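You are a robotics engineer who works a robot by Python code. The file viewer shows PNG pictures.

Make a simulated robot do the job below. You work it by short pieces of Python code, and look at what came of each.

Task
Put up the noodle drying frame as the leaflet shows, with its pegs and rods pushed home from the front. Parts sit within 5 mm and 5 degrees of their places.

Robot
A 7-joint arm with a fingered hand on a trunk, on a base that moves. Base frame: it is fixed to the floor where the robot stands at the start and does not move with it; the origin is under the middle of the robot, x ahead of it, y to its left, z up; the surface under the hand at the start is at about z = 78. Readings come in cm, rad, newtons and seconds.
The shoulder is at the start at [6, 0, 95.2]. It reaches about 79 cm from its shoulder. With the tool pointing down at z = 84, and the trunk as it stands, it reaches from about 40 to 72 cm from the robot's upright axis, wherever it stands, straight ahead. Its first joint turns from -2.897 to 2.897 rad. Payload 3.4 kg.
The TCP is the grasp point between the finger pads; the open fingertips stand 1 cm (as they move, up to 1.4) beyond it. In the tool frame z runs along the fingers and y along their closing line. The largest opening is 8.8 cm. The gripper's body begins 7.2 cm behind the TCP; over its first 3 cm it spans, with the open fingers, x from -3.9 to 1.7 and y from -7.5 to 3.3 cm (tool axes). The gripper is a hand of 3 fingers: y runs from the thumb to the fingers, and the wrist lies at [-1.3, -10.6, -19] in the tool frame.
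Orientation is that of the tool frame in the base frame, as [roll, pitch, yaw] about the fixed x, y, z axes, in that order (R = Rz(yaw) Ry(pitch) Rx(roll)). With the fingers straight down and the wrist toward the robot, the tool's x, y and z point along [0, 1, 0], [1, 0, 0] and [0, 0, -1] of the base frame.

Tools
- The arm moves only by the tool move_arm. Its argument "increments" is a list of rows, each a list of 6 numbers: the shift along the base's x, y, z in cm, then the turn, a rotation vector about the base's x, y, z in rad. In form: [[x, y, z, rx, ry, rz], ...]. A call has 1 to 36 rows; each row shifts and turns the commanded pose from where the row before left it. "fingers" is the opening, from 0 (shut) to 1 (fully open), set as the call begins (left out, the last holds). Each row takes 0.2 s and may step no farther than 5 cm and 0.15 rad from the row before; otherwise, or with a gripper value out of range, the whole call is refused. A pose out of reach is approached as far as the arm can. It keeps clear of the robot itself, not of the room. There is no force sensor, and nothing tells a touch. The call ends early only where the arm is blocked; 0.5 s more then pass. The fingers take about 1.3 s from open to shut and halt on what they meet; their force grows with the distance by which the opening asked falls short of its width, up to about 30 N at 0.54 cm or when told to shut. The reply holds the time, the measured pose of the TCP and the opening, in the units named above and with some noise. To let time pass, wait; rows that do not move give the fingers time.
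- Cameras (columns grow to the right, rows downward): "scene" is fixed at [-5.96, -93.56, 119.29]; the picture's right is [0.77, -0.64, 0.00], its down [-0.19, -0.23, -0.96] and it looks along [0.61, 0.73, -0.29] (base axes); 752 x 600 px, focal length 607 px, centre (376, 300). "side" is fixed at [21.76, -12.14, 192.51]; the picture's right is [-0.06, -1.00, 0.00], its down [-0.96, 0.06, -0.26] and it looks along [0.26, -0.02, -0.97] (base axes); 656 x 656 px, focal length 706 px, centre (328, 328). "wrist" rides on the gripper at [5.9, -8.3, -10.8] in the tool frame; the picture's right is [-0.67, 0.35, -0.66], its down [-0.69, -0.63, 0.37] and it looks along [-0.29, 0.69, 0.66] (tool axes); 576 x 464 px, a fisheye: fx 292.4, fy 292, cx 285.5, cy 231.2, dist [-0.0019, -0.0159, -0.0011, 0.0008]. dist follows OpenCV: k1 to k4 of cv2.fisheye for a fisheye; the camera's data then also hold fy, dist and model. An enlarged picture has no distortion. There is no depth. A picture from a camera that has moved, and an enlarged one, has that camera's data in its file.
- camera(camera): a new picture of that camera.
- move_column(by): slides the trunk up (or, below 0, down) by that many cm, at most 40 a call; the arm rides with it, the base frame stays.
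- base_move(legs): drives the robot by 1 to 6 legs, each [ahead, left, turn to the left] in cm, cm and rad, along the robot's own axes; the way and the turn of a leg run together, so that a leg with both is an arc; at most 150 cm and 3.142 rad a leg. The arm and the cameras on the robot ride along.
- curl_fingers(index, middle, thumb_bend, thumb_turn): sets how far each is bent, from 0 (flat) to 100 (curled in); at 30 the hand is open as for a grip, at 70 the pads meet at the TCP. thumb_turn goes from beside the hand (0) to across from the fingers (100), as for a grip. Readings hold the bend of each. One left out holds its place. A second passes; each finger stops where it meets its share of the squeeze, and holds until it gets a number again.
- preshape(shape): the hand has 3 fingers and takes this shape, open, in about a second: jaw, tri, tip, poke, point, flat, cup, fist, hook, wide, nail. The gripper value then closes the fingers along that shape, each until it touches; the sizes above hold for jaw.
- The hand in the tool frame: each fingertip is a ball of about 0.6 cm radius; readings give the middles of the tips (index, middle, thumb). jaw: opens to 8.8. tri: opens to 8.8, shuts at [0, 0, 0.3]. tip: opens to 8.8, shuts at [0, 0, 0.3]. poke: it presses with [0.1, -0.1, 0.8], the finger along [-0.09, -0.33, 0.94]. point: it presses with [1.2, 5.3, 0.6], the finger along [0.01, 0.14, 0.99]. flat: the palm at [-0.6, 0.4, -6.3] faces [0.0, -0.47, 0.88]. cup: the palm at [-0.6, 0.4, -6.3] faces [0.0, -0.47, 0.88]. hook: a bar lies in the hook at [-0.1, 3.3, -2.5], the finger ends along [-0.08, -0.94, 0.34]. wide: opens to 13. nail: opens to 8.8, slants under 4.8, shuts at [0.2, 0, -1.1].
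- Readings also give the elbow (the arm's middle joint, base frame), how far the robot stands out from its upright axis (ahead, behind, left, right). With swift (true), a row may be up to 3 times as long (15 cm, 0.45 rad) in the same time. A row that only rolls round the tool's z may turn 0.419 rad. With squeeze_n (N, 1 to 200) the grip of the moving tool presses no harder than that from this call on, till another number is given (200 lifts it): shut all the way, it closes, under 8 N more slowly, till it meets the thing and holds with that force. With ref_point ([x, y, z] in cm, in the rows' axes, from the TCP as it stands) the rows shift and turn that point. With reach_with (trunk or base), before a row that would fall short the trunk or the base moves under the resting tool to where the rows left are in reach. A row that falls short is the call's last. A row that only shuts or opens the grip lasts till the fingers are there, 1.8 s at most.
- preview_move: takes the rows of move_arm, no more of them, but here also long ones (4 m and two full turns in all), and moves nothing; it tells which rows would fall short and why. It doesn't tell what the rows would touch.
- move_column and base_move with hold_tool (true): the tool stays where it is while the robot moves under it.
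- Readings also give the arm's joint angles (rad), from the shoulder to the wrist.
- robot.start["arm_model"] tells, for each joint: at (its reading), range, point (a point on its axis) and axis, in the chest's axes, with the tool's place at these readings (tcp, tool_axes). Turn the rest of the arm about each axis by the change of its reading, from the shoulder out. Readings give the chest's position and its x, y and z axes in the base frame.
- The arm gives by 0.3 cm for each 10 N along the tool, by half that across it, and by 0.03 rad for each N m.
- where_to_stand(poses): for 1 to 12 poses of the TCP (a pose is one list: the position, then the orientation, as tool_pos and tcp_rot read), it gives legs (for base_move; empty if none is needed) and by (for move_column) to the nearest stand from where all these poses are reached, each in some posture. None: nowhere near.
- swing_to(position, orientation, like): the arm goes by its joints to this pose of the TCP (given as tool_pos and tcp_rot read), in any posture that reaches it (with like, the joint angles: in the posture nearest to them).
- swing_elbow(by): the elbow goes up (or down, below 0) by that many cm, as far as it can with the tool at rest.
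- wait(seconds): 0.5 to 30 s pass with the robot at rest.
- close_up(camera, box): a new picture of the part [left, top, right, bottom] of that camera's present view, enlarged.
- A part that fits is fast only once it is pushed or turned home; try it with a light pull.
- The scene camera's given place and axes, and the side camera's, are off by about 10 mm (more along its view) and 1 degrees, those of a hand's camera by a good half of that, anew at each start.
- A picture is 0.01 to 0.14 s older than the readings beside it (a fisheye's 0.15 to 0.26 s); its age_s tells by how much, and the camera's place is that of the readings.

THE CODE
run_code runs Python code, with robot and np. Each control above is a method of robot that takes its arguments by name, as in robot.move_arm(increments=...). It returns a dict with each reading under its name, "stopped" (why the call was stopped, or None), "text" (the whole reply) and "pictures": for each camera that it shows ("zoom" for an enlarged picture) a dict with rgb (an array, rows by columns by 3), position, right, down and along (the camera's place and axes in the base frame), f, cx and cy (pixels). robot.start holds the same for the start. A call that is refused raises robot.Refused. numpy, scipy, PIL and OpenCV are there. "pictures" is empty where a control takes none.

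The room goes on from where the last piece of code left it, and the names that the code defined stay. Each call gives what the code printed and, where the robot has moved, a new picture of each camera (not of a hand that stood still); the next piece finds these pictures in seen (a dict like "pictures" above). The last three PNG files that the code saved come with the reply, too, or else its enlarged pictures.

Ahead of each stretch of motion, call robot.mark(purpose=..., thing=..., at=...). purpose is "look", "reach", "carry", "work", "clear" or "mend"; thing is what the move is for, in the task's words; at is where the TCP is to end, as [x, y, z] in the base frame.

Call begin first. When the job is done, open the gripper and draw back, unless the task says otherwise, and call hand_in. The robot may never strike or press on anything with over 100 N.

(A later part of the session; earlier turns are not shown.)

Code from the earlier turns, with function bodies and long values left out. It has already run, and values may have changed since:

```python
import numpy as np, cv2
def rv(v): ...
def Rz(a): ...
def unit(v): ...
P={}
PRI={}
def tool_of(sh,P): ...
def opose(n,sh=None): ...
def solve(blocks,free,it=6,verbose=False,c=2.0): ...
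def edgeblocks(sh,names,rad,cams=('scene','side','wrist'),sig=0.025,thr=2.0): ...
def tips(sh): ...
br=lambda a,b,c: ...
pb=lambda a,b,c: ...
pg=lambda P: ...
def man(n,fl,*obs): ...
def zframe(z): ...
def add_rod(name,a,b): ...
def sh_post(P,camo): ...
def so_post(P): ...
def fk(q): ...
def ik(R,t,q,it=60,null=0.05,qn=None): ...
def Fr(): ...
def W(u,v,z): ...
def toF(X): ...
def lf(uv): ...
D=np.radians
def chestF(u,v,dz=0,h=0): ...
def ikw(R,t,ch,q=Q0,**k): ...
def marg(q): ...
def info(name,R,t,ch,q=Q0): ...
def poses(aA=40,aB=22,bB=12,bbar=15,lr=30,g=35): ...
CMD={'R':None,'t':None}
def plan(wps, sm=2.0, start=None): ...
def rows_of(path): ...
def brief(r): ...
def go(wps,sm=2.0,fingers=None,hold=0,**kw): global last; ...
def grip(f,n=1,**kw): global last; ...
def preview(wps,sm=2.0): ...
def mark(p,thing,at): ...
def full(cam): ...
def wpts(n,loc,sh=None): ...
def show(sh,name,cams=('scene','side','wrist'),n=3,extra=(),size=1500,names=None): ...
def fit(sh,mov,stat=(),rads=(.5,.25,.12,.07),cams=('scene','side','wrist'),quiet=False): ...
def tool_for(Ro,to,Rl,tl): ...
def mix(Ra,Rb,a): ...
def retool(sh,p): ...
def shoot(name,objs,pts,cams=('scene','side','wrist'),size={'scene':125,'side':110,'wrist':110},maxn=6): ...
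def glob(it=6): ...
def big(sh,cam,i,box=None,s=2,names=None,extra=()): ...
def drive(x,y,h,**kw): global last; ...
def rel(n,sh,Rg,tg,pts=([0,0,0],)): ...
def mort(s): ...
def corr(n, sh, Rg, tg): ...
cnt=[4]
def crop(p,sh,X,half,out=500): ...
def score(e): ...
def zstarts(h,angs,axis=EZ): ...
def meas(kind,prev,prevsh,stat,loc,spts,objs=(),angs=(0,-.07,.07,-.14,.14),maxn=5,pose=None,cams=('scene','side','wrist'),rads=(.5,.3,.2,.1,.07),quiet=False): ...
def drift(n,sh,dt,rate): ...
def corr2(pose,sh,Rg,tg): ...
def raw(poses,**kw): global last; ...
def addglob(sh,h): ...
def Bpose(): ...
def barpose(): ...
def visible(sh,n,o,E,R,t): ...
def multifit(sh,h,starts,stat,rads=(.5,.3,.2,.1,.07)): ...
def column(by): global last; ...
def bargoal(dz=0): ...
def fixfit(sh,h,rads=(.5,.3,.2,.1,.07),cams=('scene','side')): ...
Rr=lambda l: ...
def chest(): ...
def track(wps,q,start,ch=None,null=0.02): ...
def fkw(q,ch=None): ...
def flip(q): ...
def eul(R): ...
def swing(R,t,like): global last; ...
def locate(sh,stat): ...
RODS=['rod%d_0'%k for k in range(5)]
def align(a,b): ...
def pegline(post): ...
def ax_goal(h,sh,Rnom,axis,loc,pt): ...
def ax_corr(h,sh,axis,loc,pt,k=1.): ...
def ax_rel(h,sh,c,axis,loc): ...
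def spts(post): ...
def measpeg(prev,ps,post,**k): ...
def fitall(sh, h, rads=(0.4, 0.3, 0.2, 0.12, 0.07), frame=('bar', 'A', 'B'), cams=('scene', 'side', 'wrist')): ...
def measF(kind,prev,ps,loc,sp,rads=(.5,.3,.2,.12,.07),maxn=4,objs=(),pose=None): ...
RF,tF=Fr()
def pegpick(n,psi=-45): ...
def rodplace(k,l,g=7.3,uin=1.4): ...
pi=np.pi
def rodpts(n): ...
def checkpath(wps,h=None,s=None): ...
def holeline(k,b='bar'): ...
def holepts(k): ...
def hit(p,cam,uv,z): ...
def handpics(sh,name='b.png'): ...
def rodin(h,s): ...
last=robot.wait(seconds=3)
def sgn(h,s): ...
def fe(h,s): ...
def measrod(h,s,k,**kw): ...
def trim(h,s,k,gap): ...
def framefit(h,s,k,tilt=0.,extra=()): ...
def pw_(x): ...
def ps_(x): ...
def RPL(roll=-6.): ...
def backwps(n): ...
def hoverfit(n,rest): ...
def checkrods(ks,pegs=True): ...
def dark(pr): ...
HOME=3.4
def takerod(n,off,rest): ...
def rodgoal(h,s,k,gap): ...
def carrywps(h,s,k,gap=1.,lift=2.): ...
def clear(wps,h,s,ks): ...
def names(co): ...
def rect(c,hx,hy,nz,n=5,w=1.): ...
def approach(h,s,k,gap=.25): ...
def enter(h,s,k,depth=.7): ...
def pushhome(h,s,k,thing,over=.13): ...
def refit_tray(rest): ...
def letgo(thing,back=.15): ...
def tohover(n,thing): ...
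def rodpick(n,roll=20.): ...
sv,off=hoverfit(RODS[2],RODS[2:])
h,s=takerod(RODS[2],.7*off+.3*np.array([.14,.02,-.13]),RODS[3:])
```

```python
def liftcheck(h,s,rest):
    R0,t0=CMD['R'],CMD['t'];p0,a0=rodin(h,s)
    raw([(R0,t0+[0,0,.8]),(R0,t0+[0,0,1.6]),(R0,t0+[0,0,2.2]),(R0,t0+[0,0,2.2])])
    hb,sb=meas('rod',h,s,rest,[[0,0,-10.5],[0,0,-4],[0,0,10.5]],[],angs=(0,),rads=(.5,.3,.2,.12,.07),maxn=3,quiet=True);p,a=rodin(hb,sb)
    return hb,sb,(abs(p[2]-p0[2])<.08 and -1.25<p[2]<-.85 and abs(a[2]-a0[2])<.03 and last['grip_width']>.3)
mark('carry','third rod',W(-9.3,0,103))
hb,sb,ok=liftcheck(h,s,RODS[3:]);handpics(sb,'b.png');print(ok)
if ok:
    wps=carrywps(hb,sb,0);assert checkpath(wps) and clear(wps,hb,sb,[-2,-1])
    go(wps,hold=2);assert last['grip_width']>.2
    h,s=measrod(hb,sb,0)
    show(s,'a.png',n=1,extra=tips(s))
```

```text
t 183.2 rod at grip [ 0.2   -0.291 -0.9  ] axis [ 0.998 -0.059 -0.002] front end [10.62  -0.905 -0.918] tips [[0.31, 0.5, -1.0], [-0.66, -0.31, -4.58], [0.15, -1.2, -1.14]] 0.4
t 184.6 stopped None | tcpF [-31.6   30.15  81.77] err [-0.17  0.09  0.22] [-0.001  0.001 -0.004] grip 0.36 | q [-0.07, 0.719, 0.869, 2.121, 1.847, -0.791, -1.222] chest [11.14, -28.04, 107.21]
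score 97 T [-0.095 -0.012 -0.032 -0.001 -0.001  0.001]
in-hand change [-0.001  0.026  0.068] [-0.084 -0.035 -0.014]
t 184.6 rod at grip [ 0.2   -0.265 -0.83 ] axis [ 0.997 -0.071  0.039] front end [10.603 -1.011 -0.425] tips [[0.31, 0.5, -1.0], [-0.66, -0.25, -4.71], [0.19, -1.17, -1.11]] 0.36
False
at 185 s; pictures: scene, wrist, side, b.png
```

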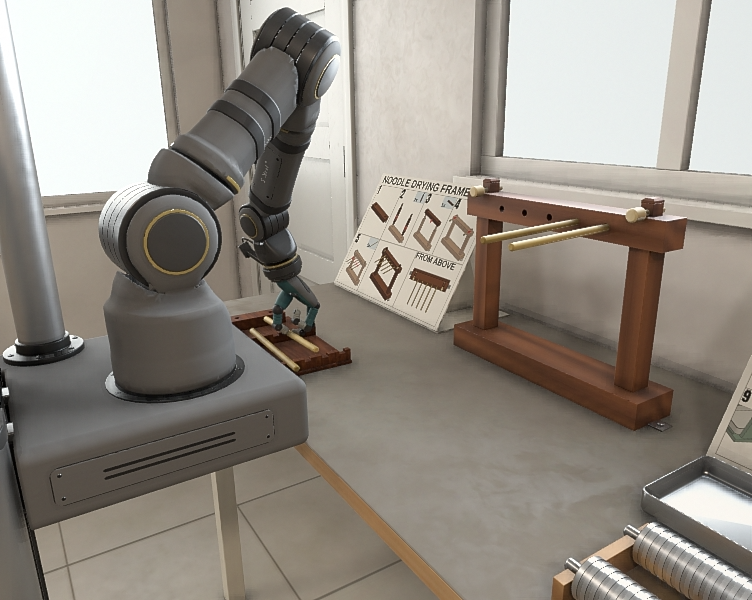

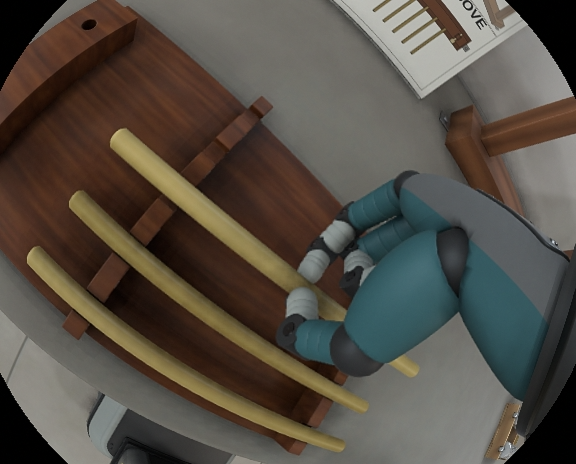

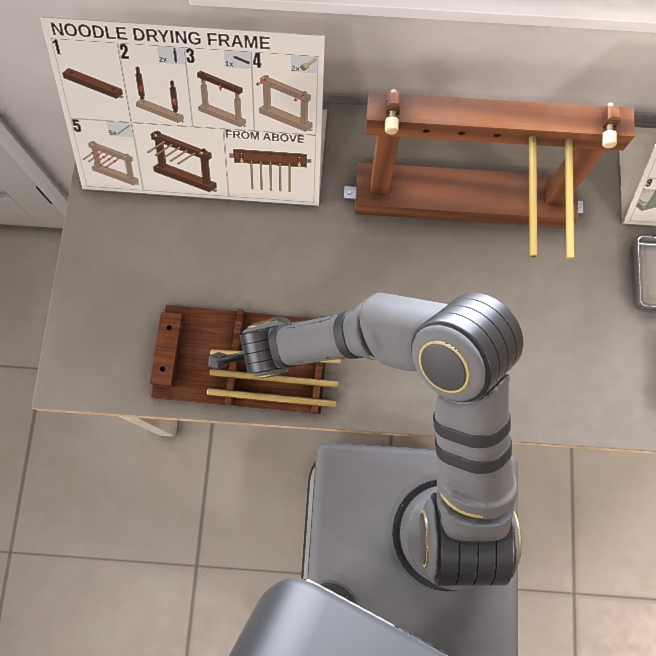

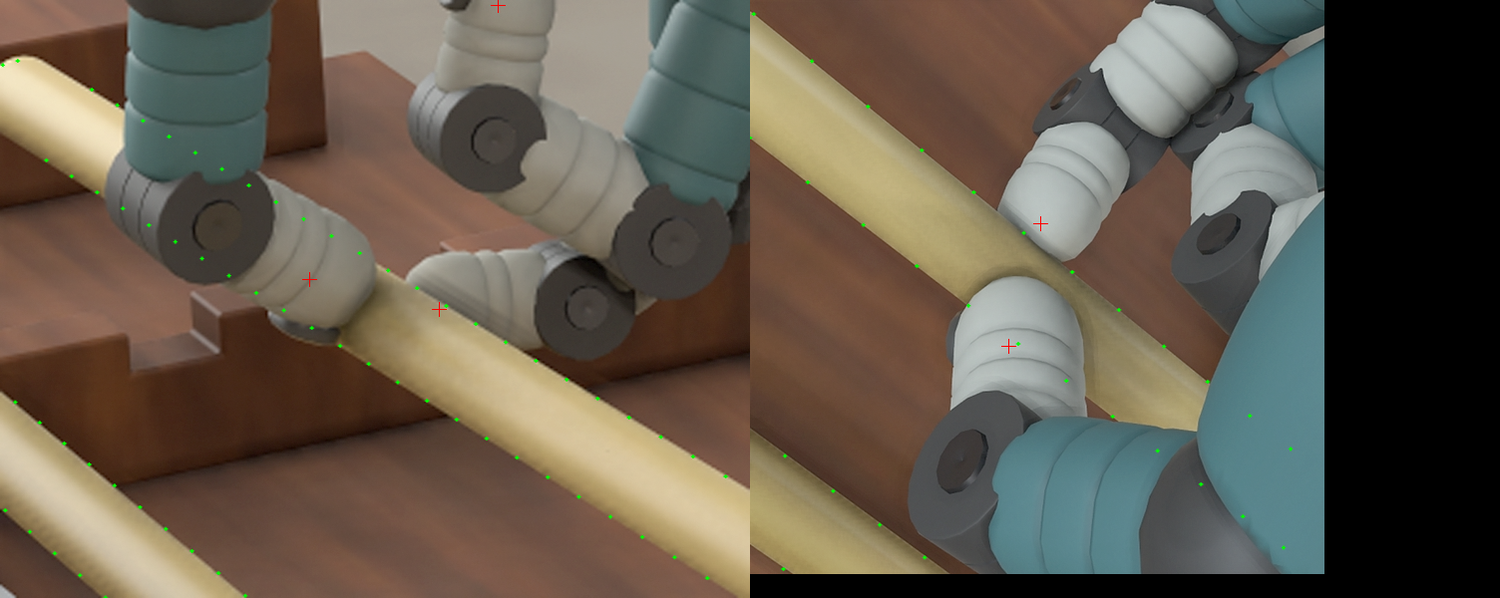

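```python
last=robot.wait(seconds=2)
hc,sc2=meas('rod',hb,sb,RODS[3:],[[0,0,-10.5],[0,0,-4],[0,0,10.5]],[],angs=(0,),rads=(.5,.3,.2,.12,.07),maxn=3,quiet=True);rodin(hc,sc2)
handpics(sc2,'a.png')
```

```text
score 100 T [-0.058 -0.009 -0.019 -0.001 -0.     0.001]
in-hand change [-0.002 -0.001  0.004] [-0.084  0.006 -0.003]
t 186.6 rod at grip [ 0.2   -0.266 -0.826] axis [ 0.997 -0.071  0.038] front end [10.601 -1.011 -0.426] tips [[0.31, 0.5, -1.0], [-0.66, -0.25, -4.71], [0.19, -1.17, -1.11]] 0.36
at 187 s; pictures: scene, wrist, side, a.png
```

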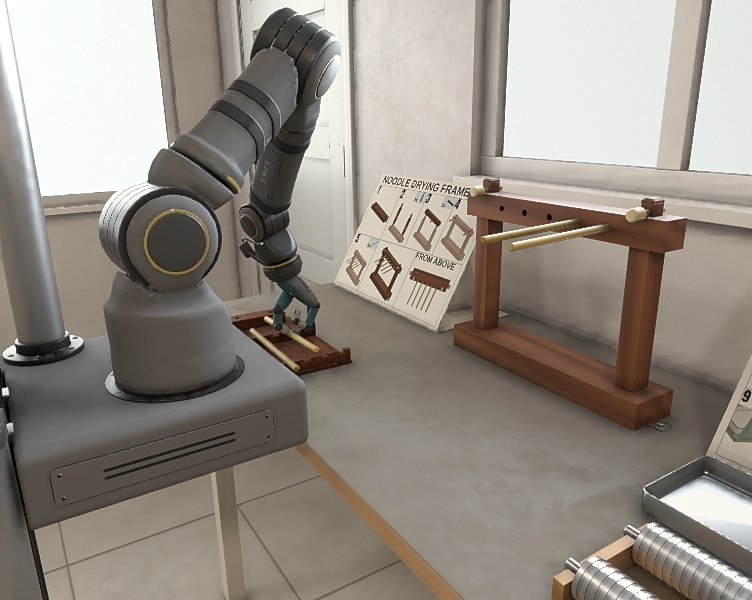

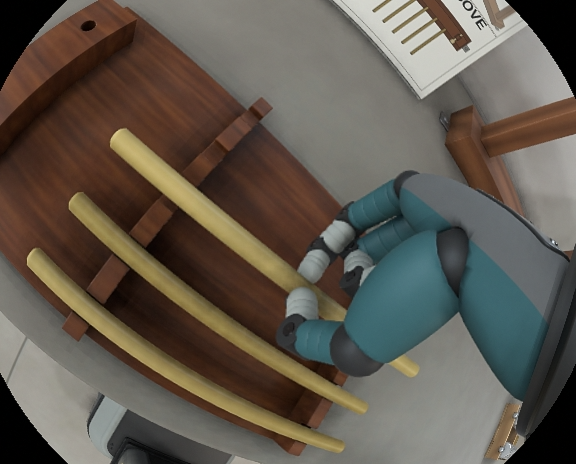

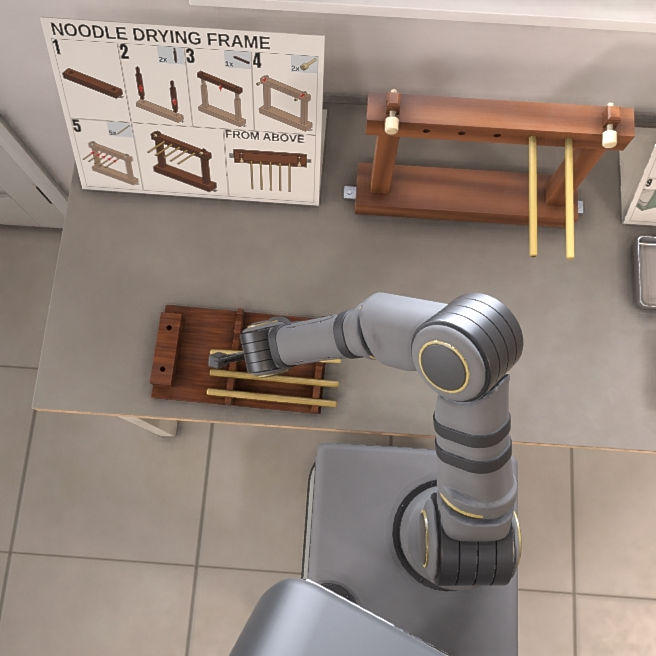

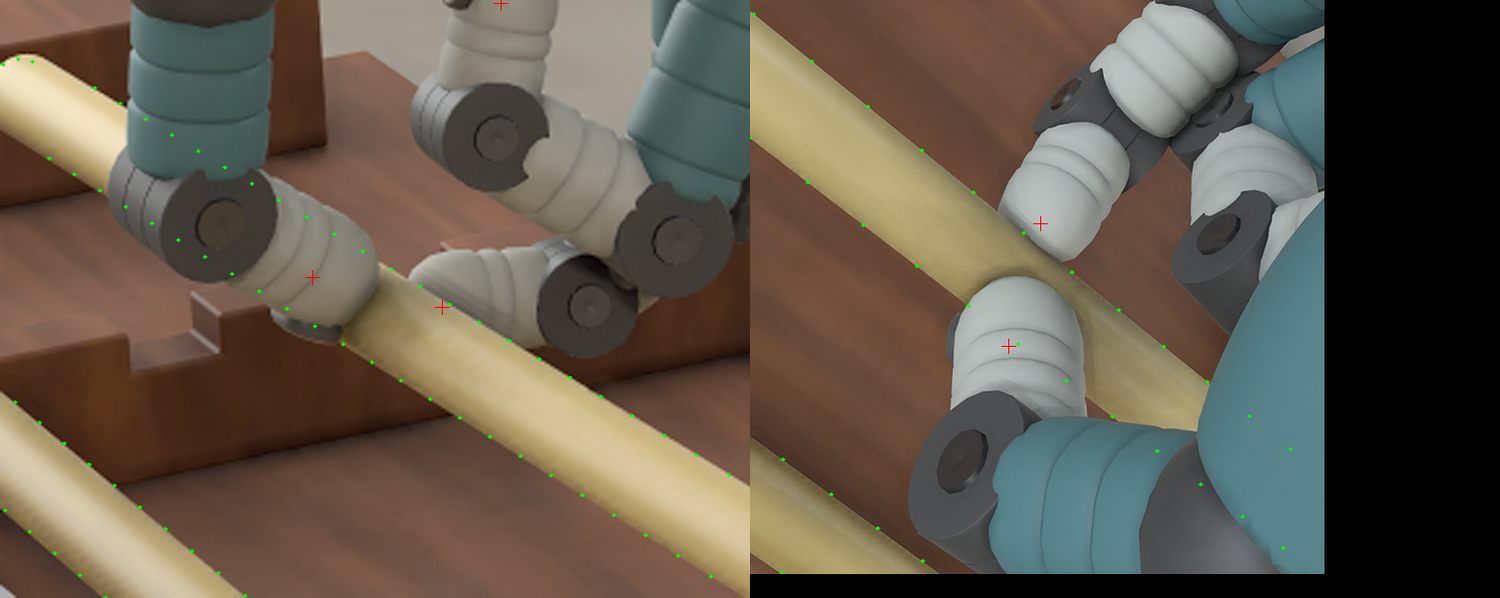

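```python
wps=carrywps(hc,sc2,0);assert checkpath(wps) and clear(wps,hc,sc2,[-2,-1])
go(wps,hold=2);assert last['grip_width']>.2
h,s=measrod(hc,sc2,0)
show(s,'a.png',n=1,extra=tips(s))
```

```text
ik err 0.0 dq 0.07 marg 0.44 22 [ 0.36  0.47  0.71  1.6   2.15 -1.57 -0.93]
d [34. 34. 34. 34. 34. 34. 34. 34. 34. 35. 35. 36. 37. 37. 38. 39. 40. 41. 43. 44. 44. 45.]
least axis distance to set rods 4.88 foremost u -3.16
t 191.2 stopped None | tcpF [-13.92  -0.51 103.23] err [-0.14 -0.05  0.07] [ 0.     0.003 -0.001] grip 0.39 | q [0.284, 0.436, 0.607, 1.602, 2.199, -1.541, -0.96] chest [11.15, -28.08, 107.21]
bar shift L [0.09 0.02 0.  ] R [ 0.03  0.02 -0.01] rot [ 0.    -0.    -0.002]
rodh74 in bar frame: origin [-13.832  -0.106   2.09 ] axis [-0.999  0.028  0.039]
score 304 T [ 0.087  0.086 -0.201 -0.001  0.003 -0.002]
in hand [ 0.133 -0.221 -0.802] [-0.996  0.046 -0.074]
t 191.2 rod at grip [ 0.2   -0.224 -0.797] axis [ 0.996 -0.046  0.074] front end [10.593 -0.705 -0.027] tips [[0.31, 0.5, -1.0], [-0.72, -0.2, -4.84], [0.19, -1.16, -1.19]] 0.39
FRONT END rel hole (u,v,z) [-1.145 -0.405 -0.349] axis err (v,z) [-0.028 -0.039]
at 191 s; pictures: scene, wrist, side, a.png
```

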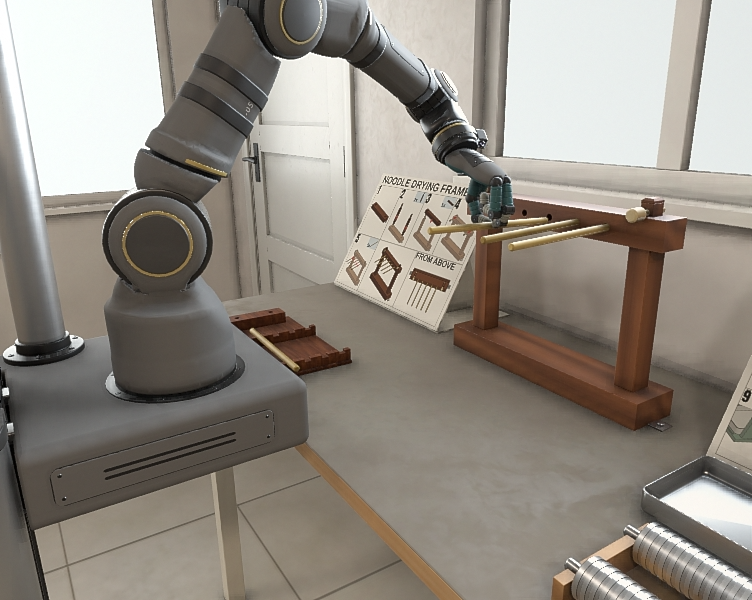

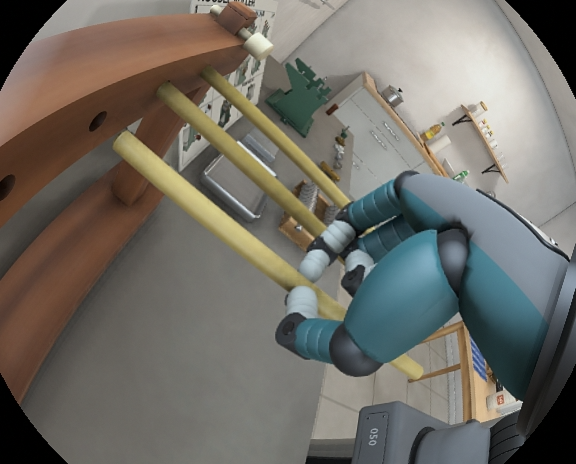

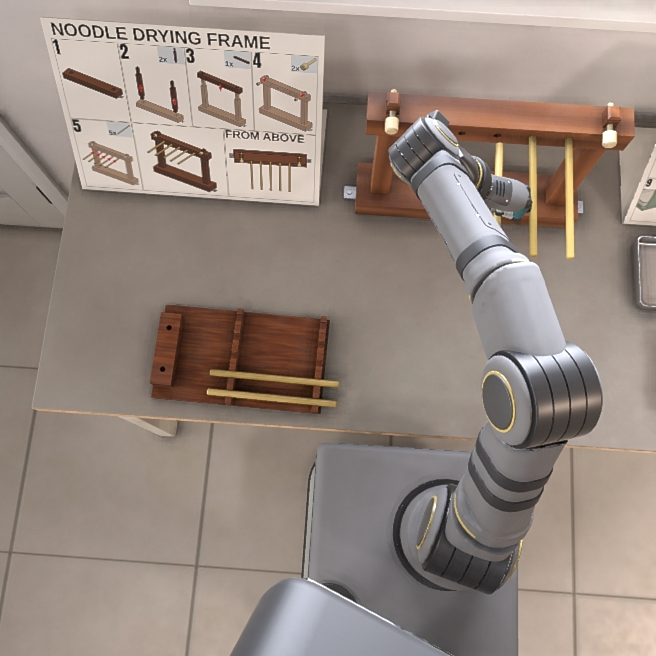

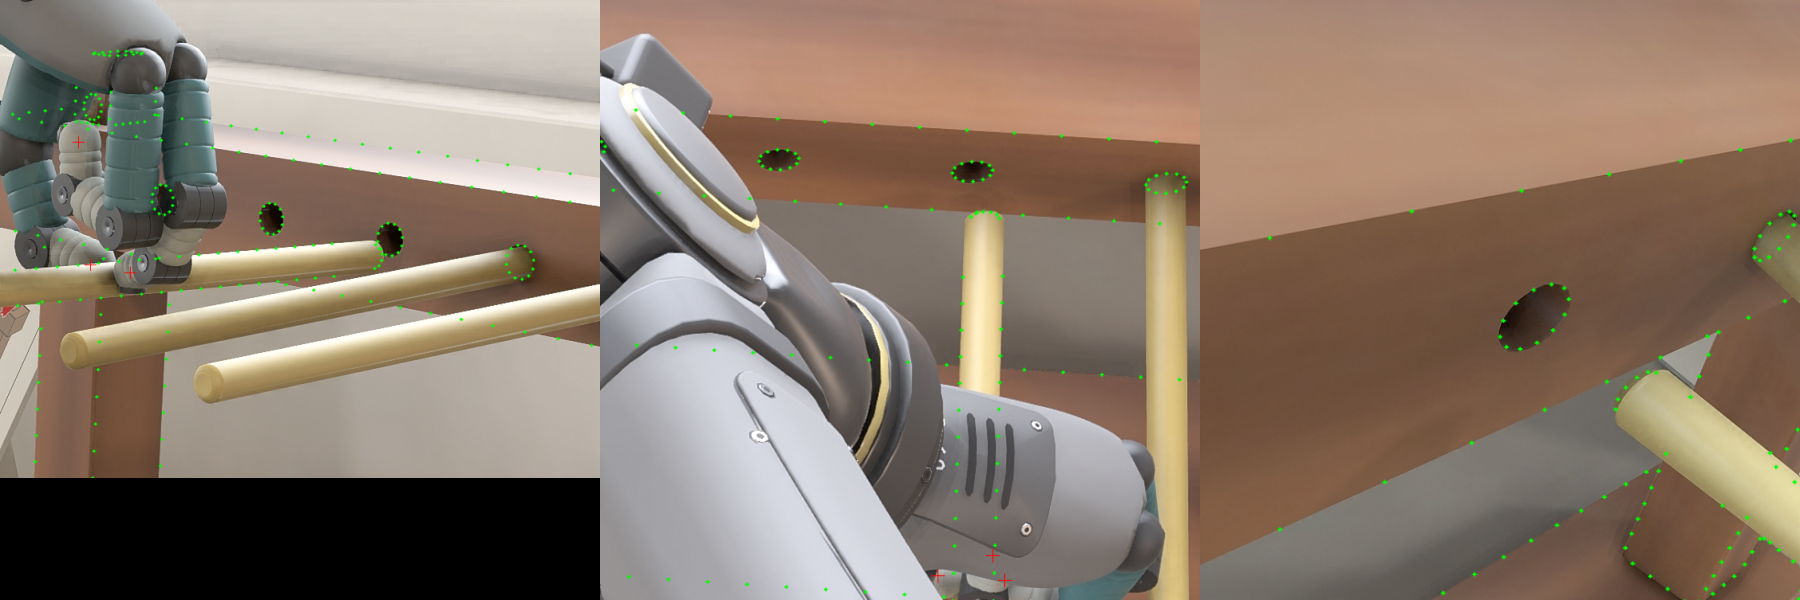

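```python
c,ax=holeline(0,'bar@'+s['name']);R,t=ax_corr(h,s,sgn(h,s)*ax,fe(h,s),c-.3*ax)
go([(R,t,.3,.017)],sm=1.,hold=1)
h,s=measrod(h,s,0)
show(s,'a.png',n=1,extra=tips(s));handpics(s)
```

```text
t 192.5 stopped None | tcpF [-13.08  -0.49 103.29] err [-0.19 -0.13  0.19] [-0.002 -0.002 -0.001] grip 0.39 | q [0.284, 0.431, 0.609, 1.614, 2.176, -1.494, -0.946] chest [11.15, -28.08, 107.21]
bar shift L [0.09 0.02 0.01] R [ 0.02  0.02 -0.01] rot [ 0.001  0.    -0.003]
rodh75 in bar frame: origin [-12.92    0.011   2.041] axis [-1.    -0.001 -0.003]
score 309 T [ 0.143  0.078 -0.021 -0.004  0.002 -0.005]
in hand [ 0.155 -0.234 -0.814] [-0.996  0.047 -0.075]
t 192.5 rod at grip [ 0.2   -0.236 -0.811] axis [ 0.996 -0.047  0.075] front end [10.614 -0.723 -0.026] tips [[0.31, 0.5, -1.0], [-0.72, -0.2, -4.84], [0.19, -1.16, -1.19]] 0.39
FRONT END rel hole (u,v,z) [-0.223  0.025  0.044] axis err (v,z) [0.001 0.003]
at 193 s; pictures: scene, wrist, side, a.png, b.png
```

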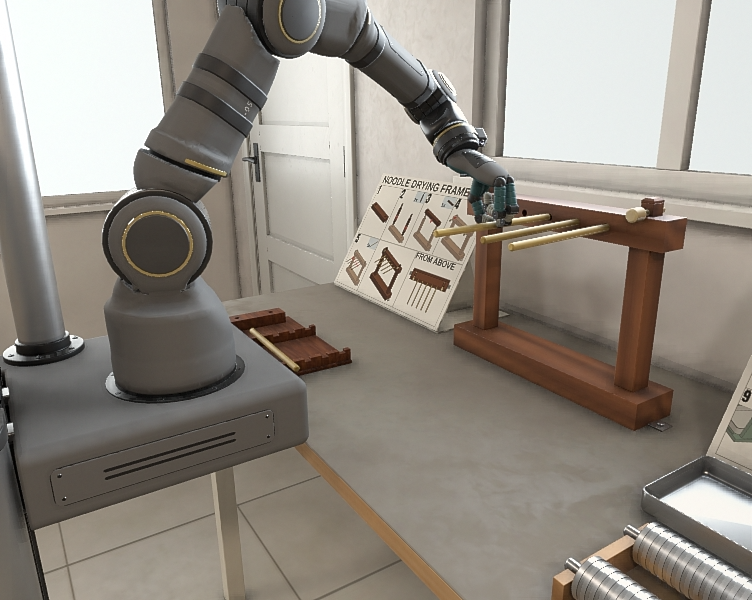

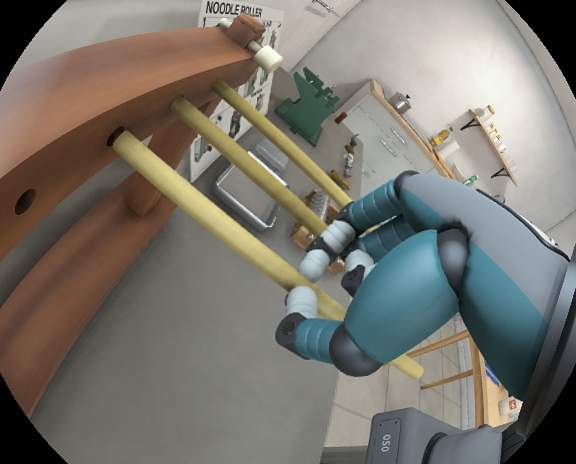

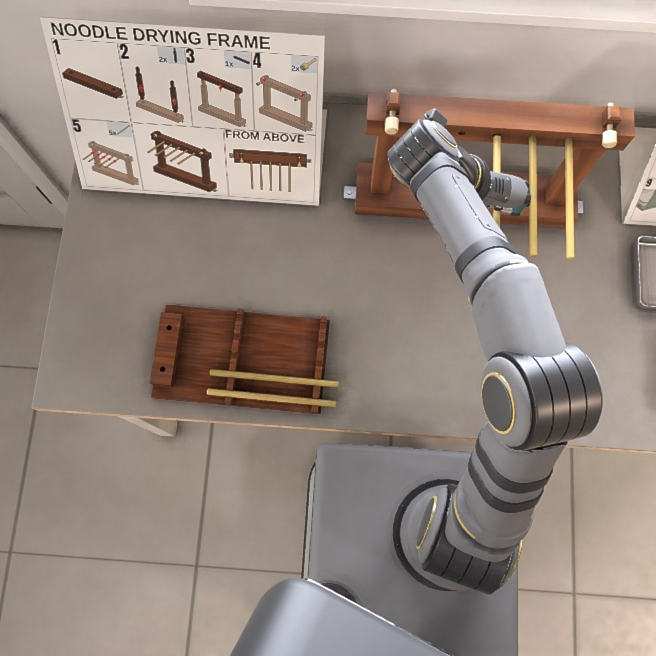

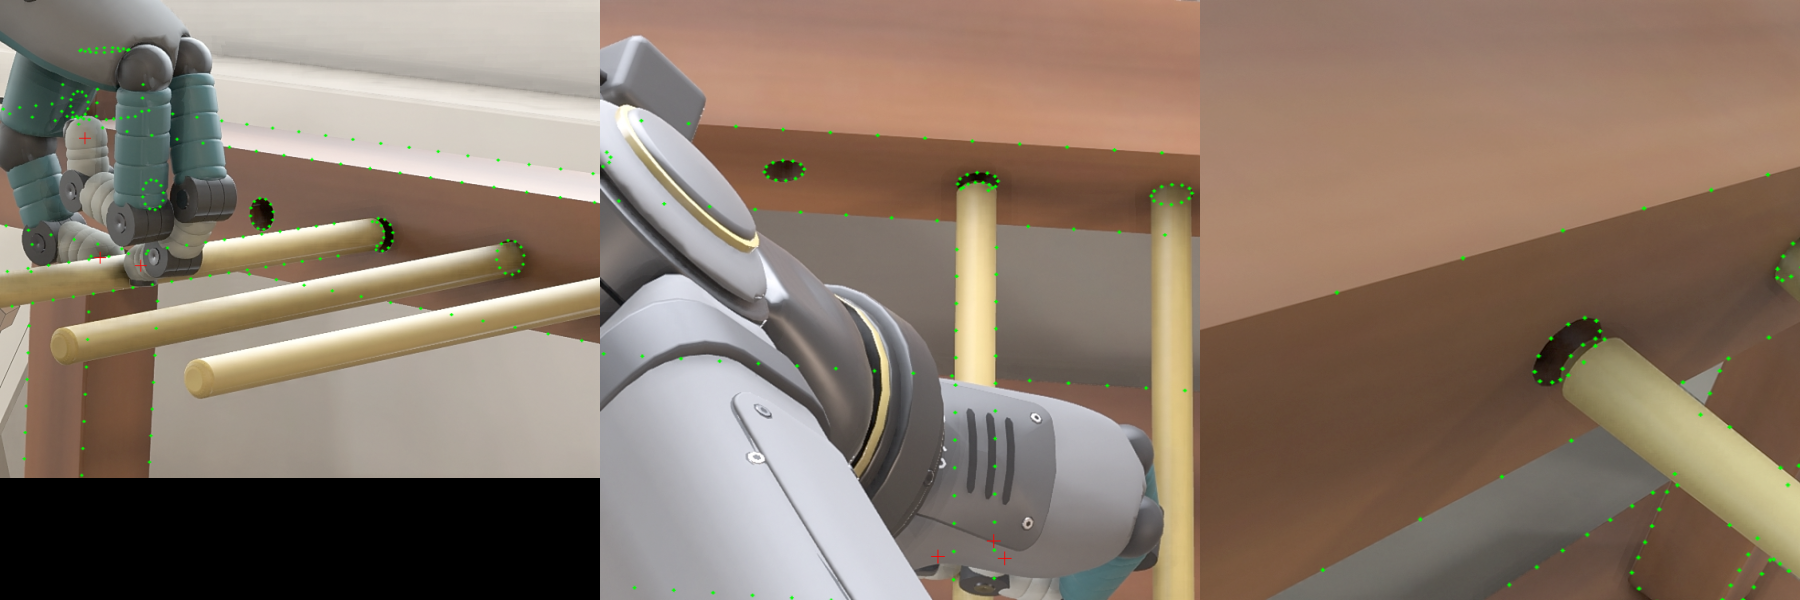

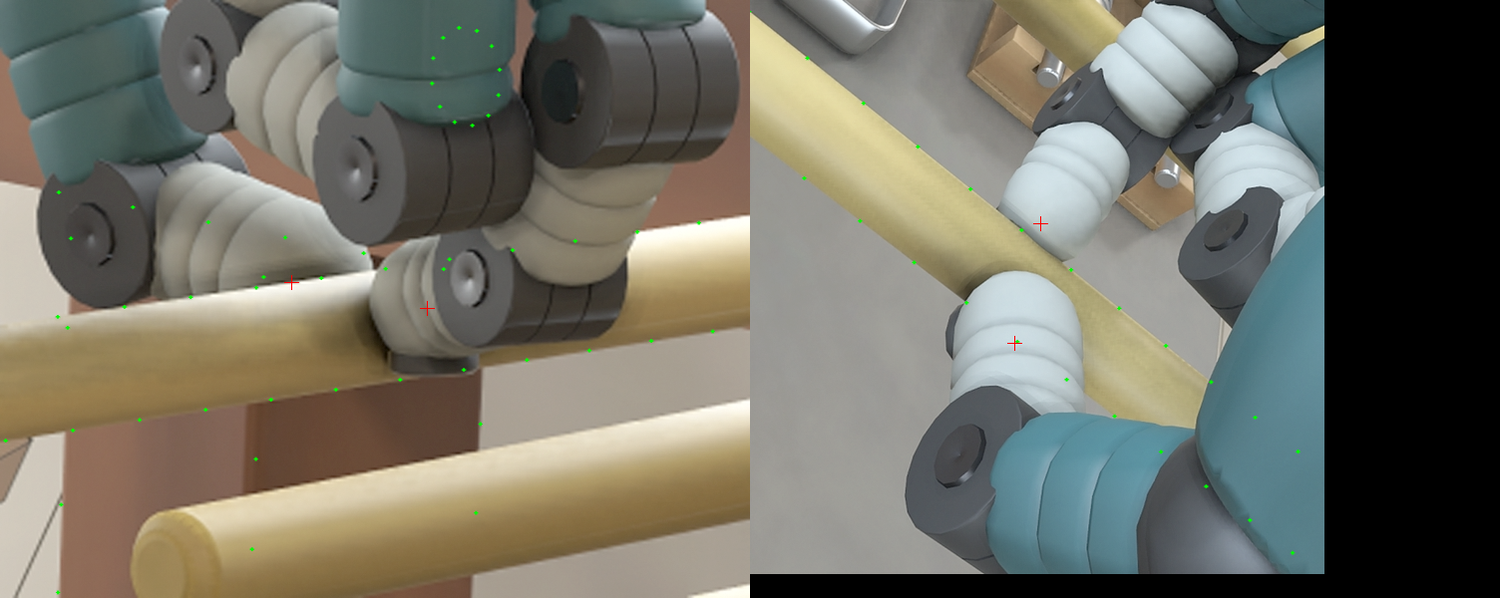

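```python
enter(h,s,0)
h,s=measrod(h,s,0)
if s['d'][0]>.5 and np.abs(s['d'][1:]).max()<.08:
    pushhome(h,s,0,'third rod')
    h,s=framefit(h,s,0,.005)
show(s,'a.png',n=1,cams=('scene','side','wrist'))
```

```text
t 193.9 stopped None | tcpF [-12.16  -0.35 103.26] err [-0.17  0.03  0.2 ] [-0.002 -0.    -0.001] grip 0.39 | q [0.271, 0.466, 0.602, 1.566, 2.162, -1.51, -0.956] chest [11.16, -28.08, 107.21]
bar shift L [0.09 0.01 0.  ] R [ 0.02  0.01 -0.01] rot [ 0.    -0.    -0.002]
rodh76 in bar frame: origin [-12.034   0.046   2.047] axis [-1.     0.001  0.   ]
score 280 T [ 0.072 -0.027 -0.076 -0.001  0.    -0.001]
in hand [ 0.202 -0.252 -0.831] [-0.996  0.043 -0.079]
t 193.9 rod at grip [ 0.2   -0.252 -0.831] axis [ 0.996 -0.043  0.079] front end [10.66  -0.706 -0.003] tips [[0.31, 0.5, -1.0], [-0.72, -0.2, -4.84], [0.19, -1.16, -1.19]] 0.39
FRONT END rel hole (u,v,z) [0.664 0.035 0.02 ] axis err (v,z) [-0.001 -0.   ]
t 196.0 stopped None | tcpF [ -9.37  -0.53 103.37] err [-0.27 -0.14  0.31] [-0.002 -0.    -0.001] grip 0.39 | q [0.229, 0.574, 0.581, 1.407, 2.121, -1.55, -0.997] chest [11.15, -28.08, 107.21]
bar shift L [0.28 0.01 0.01] R [0.2  0.01 0.01] rot [-0.     0.008 -0.003]
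rodh77 in bar frame: origin [-9.335 -0.024  2.01 ] axis [-1.     0.001 -0.003]
score 680
A tilt [ 0.008 -0.     1.   ]
B tilt [ 0.009 -0.001  1.   ]
t 196.0 rod at grip [ 0.2   -0.225 -0.795] axis [ 0.995 -0.045  0.085] front end [10.588 -0.693  0.094] tips [[0.31, 0.5, -1.0], [-0.72, -0.2, -4.84], [0.19, -1.16, -1.19]] 0.39
FRONT END rel hole [ 3.362 -0.028 -0.015] axis err [-0.001  0.003]
at 196 s; pictures: scene, wrist, side, a.png
```

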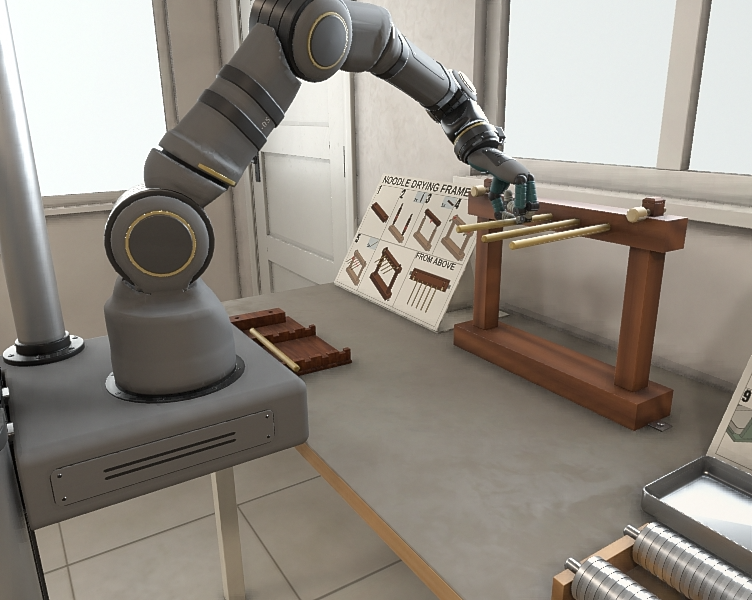

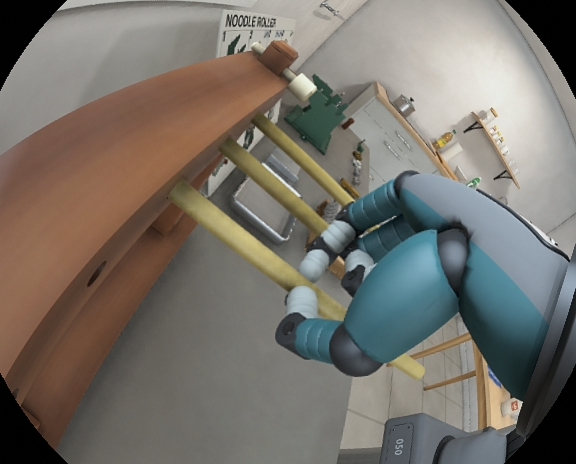

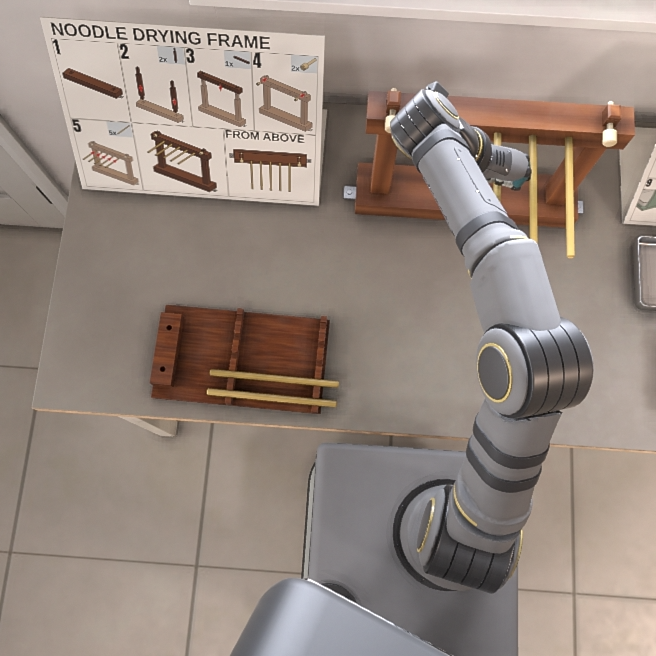

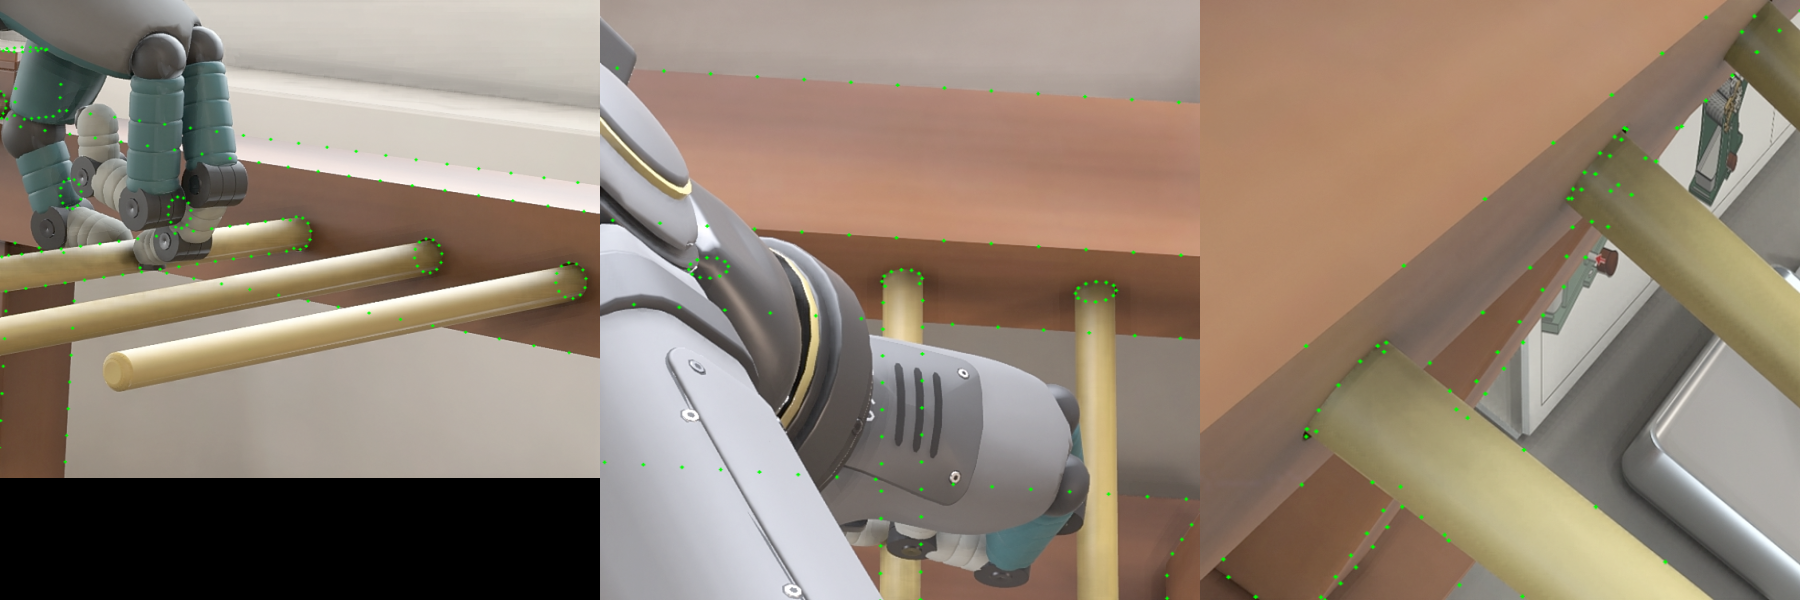

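```python
refit_tray(RODS[3:])
def rodpick(n,roll=20.):
    R,t=opose(n);a=unit(-R[:,2]*[1,1,0])
    Rk=align(RF[:,1],a)@RF@Rz(pi/2)@Rr(0);Rk=rv(D(roll)*a)@Rk@Rz(.062)
    return Rk,t-Rk@[.2,-.22,-1.07]
letgo('third rod',0)
tohover(RODS[3],'fourth rod')
sv,off=hoverfit(RODS[3],RODS[3:])
show(sv,'a.png',n=1,extra=tips(sv))
sc=checkrods([-2,-1,0])
```

```text
rod3_0 [-34.72  30.36  80.47] [-0.027 -1.    -0.003] moved [-0.02  0.    0.  ]
rod4_0 [-37.92  30.45  80.47] [-0.028 -1.    -0.007] moved [-0.02  0.01  0.  ]
t 197.2 stopped None | tcpF [ -9.34  -0.53 103.36] err [-0.24 -0.15  0.3 ] [ 0.    -0.001 -0.001] grip 1.88 | q [0.229, 0.574, 0.581, 1.407, 2.119, -1.55, -0.997] chest [11.16, -28.08, 107.21]
tips [[0.22, 1.57, -0.94], [-0.71, -0.28, -4.13], [0.29, -1.69, -1.1]] bend [71.0, 94.0, 50.0, 100.0]
ik err 0.0 dq 0.11 marg 0.43 19 [-0.09  0.69  0.91  2.18  1.84 -0.81 -1.13]
d [48. 48. 48. 48. 47. 45. 43. 41. 40. 38. 37. 36. 35. 34. 33. 33. 33. 33. 33.]
t 198.3 stopped None | tcpF [ -9.19  -0.57 105.99] err [-0.1  -0.21  0.33] [ 0.001 -0.003  0.001] grip 1.93 | q [0.227, 0.553, 0.588, 1.349, 2.131, -1.597, -1.054] chest [11.16, -28.08, 107.2]
t 202.3 stopped None | tcpF [-34.13  30.06  82.41] err [-0.2  -0.03  0.39] [ 0.001 -0.001 -0.003] grip 1.93 | q [-0.138, 0.642, 0.848, 2.19, 1.888, -0.761, -1.147] chest [11.13, -28.04, 107.3]
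('v79', 'scene', 'rod3_0') 61 med|r| mm 0.07 in 0.92
('v79', 'side', 'rod3_0') 32 med|r| mm 0.11 in 1.00
('v79', 'side', 'rod4_0') 54 med|r| mm 0.08 in 0.98
('v79', 'wrist', 'rod3_0') 35 med|r| mm 0.04 in 1.00
('v79', 'wrist', 'rod4_0') 30 med|r| mm 0.04 in 1.00
T [-0.015  0.046 -0.091  0.001 -0.001 -0.001] cmd-tool [ 0.217 -0.139 -0.21 ] [-0.002  0.002  0.001]
bar shift L [ 0.09  0.01 -0.  ] R [0.   0.01 0.  ] rot [-0.     0.001 -0.003]
in-2@c80 depth 3.37 centre [ -9.32 -10.08   1.79] axis [1.    0.004 0.024] deg 1.4
in-1@c80 depth 3.36 centre [-9.33 -5.06  1.79] axis [1.    0.009 0.024] deg 1.5
in0@c80 depth 3.38 centre [-9.32 -0.06  1.8 ] axis [1.    0.004 0.024] deg 1.4
pegA@c80 head face [ -2.23 -14.88   4.4 ] axis [ 0.999 -0.04   0.025] deg 2.7
pegB@c80 head face [-2.21 15.06  4.4 ] axis [ 1.    -0.005  0.026] deg 1.5
at 202 s; pictures: scene, wrist, side, a.png
```

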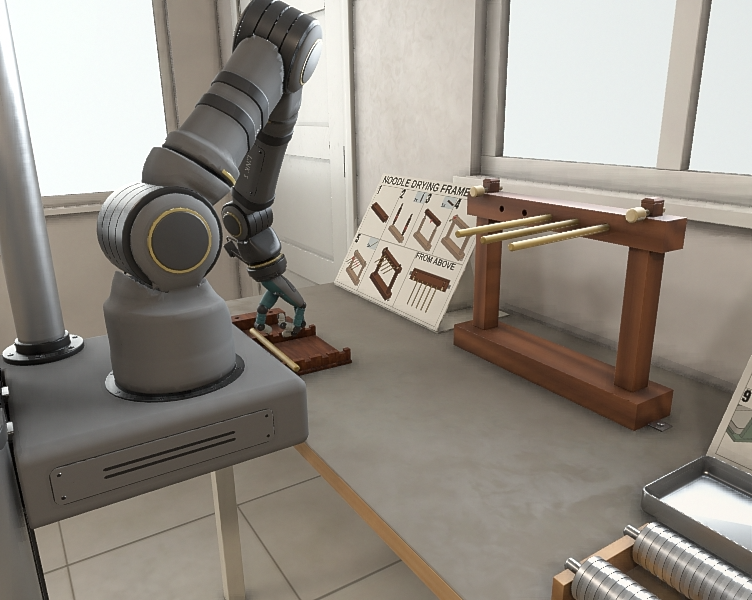

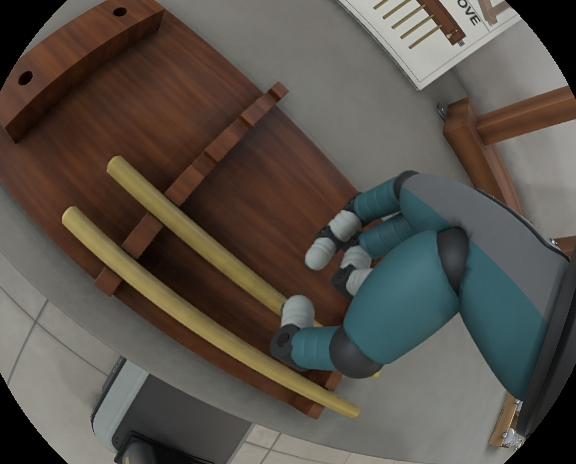

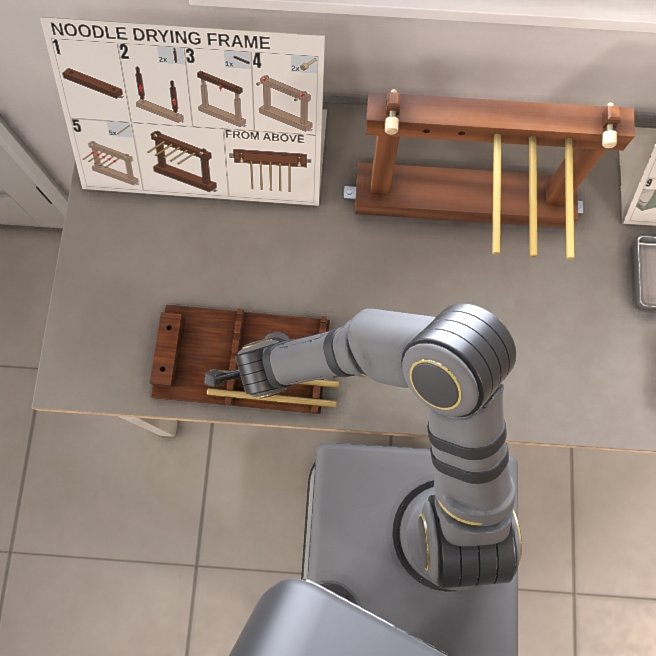

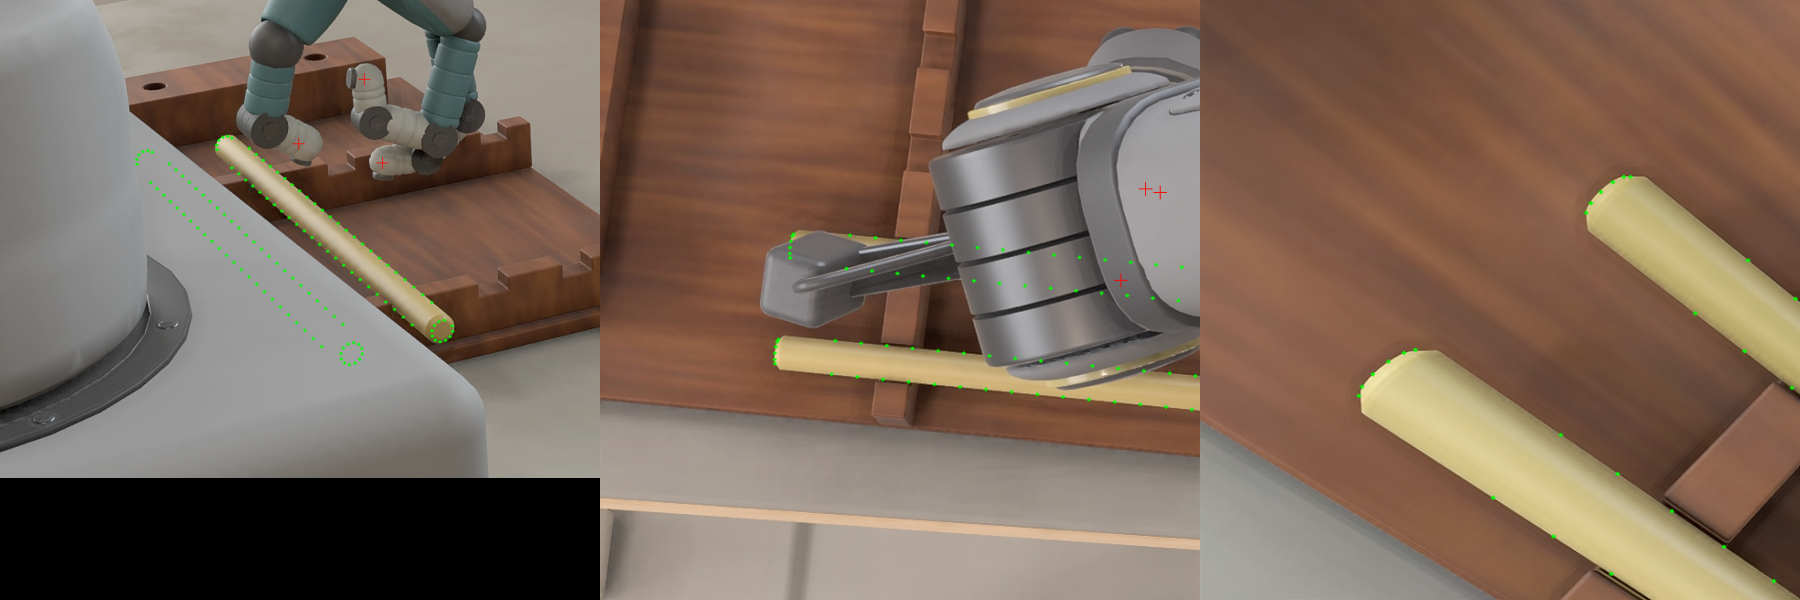

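```python
R,t=opose('rod4_0');a=R[:,2].copy();a[2]=opose('rod3_0')[0][2,2];add_rod('rod4_0',t-10.5*unit(a),t+10.5*unit(a))
def astride(n,rest):
    cnt[0]+=1;sh=shoot('w%d'%cnt[0],rest,wpts(n,[[0,0,z] for z in(-10.5,-4,10.5)]),maxn=3,cams=('wrist',));locate(sh,rest)
    Rt,tt=tool_of(sh,P);R,t=opose(n);p=Rt.T@(t-tt);print('rod between the tips at',p.round(3),(Rt.T@-R[:,2]).round(3));return p
def takerod(n,off,rest):
    Rp,tp=rodpick(n)
    go([(Rp,tp+off-.9*Rp[:,2],1.3,.1),(Rp,tp+off,.6,.1)],sm=1.,hold=1)
    p=astride(n,rest)
    if abs(p[2]+1.07)>.085:
        raw([(Rp,CMD['t']+Rp@[0,.7*(p[1]+.22),.9*(p[2]+1.07)])]*2);p=astride(n,rest)
    assert abs(p[2]+1.07)<.12
    grip(0,n=2,squeeze_n=5)
    h,s=meas('rod',n,None,rest[1:],[[0,0,-10.5],[0,0,-4],[0,0,10.5]],[],angs=(0,),rads=(.3,.2,.12,.07),maxn=3);rodin(h,s)
    R,t=opose(h,s);R0,t0=opose(n);print('moved',[(RF.T@(t-t0+z*(R[:,2]-R0[:,2]))).round(2) for z in(-10.5,0,10.5)])
    return h,s
h,s=takerod(RODS[3],.6*off+.4*np.array([.17,-.02,-.15]),RODS[3:])
handpics(s,'a.png')
```

```text
t 203.7 stopped None | tcpF [-34.69  30.04  79.5 ] err [-0.01 -0.04  0.29] [-0.001 -0.001 -0.003] grip 1.93 | q [-0.211, 0.716, 0.771, 2.196, 1.77, -0.735, -1.025] chest [11.14, -28.03, 107.3]
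('w81', 'wrist', 'rod3_0') 33 med|r| mm 0.03 in 1.00
('w81', 'wrist', 'rod4_0') 21 med|r| mm 0.05 in 0.95
T [ 0.006  0.07   0.021  0.001 -0.001 -0.001] cmd-tool [ 0.143  0.019 -0.25 ] [-0.001  0.003  0.003]
rod between the tips at [ 0.3   -0.27  -0.985] [ 0.998 -0.065 -0.001]
t 205.4 stopped None | tcpF [-34.71  30.04  79.51] err [-0.03 -0.04  0.3 ] [ 0.001 -0.    -0.003] grip 0.38 | q [-0.211, 0.714, 0.771, 2.196, 1.77, -0.735, -1.025] chest [11.13, -28.03, 107.3]
tips [[0.32, 0.46, -1.0], [-0.61, -0.3, -4.57], [0.19, -1.28, -1.21]] bend [75.0, 98.0, 50.0, 100.0]
('82', 'scene', 'rodh82') 53 med|r| mm 0.11 in 0.92
('82', 'side', 'rodh82') 34 med|r| mm 0.11 in 0.97
('82', 'wrist', 'rodh82') 33 med|r| mm 0.09 in 1.00
('82', 'wrist', 'rod4_0') 22 med|r| mm 0.09 in 0.91
score 103 T [ 0.005  0.056 -0.06  -0.     0.     0.001]
t 205.4 rod at grip [ 0.2   -0.328 -1.148] axis [ 0.997 -0.072  0.003] front end [10.823 -1.096 -1.117] tips [[0.32, 0.46, -1.0], [-0.61, -0.3, -4.57], [0.19, -1.28, -1.21]] 0.38
moved [array([-0.13,  0.04,  0.08]), array([-0.02,  0.04,  0.1 ]), array([0.09, 0.04, 0.13])]
at 205 s; pictures: scene, wrist, side, a.png
```

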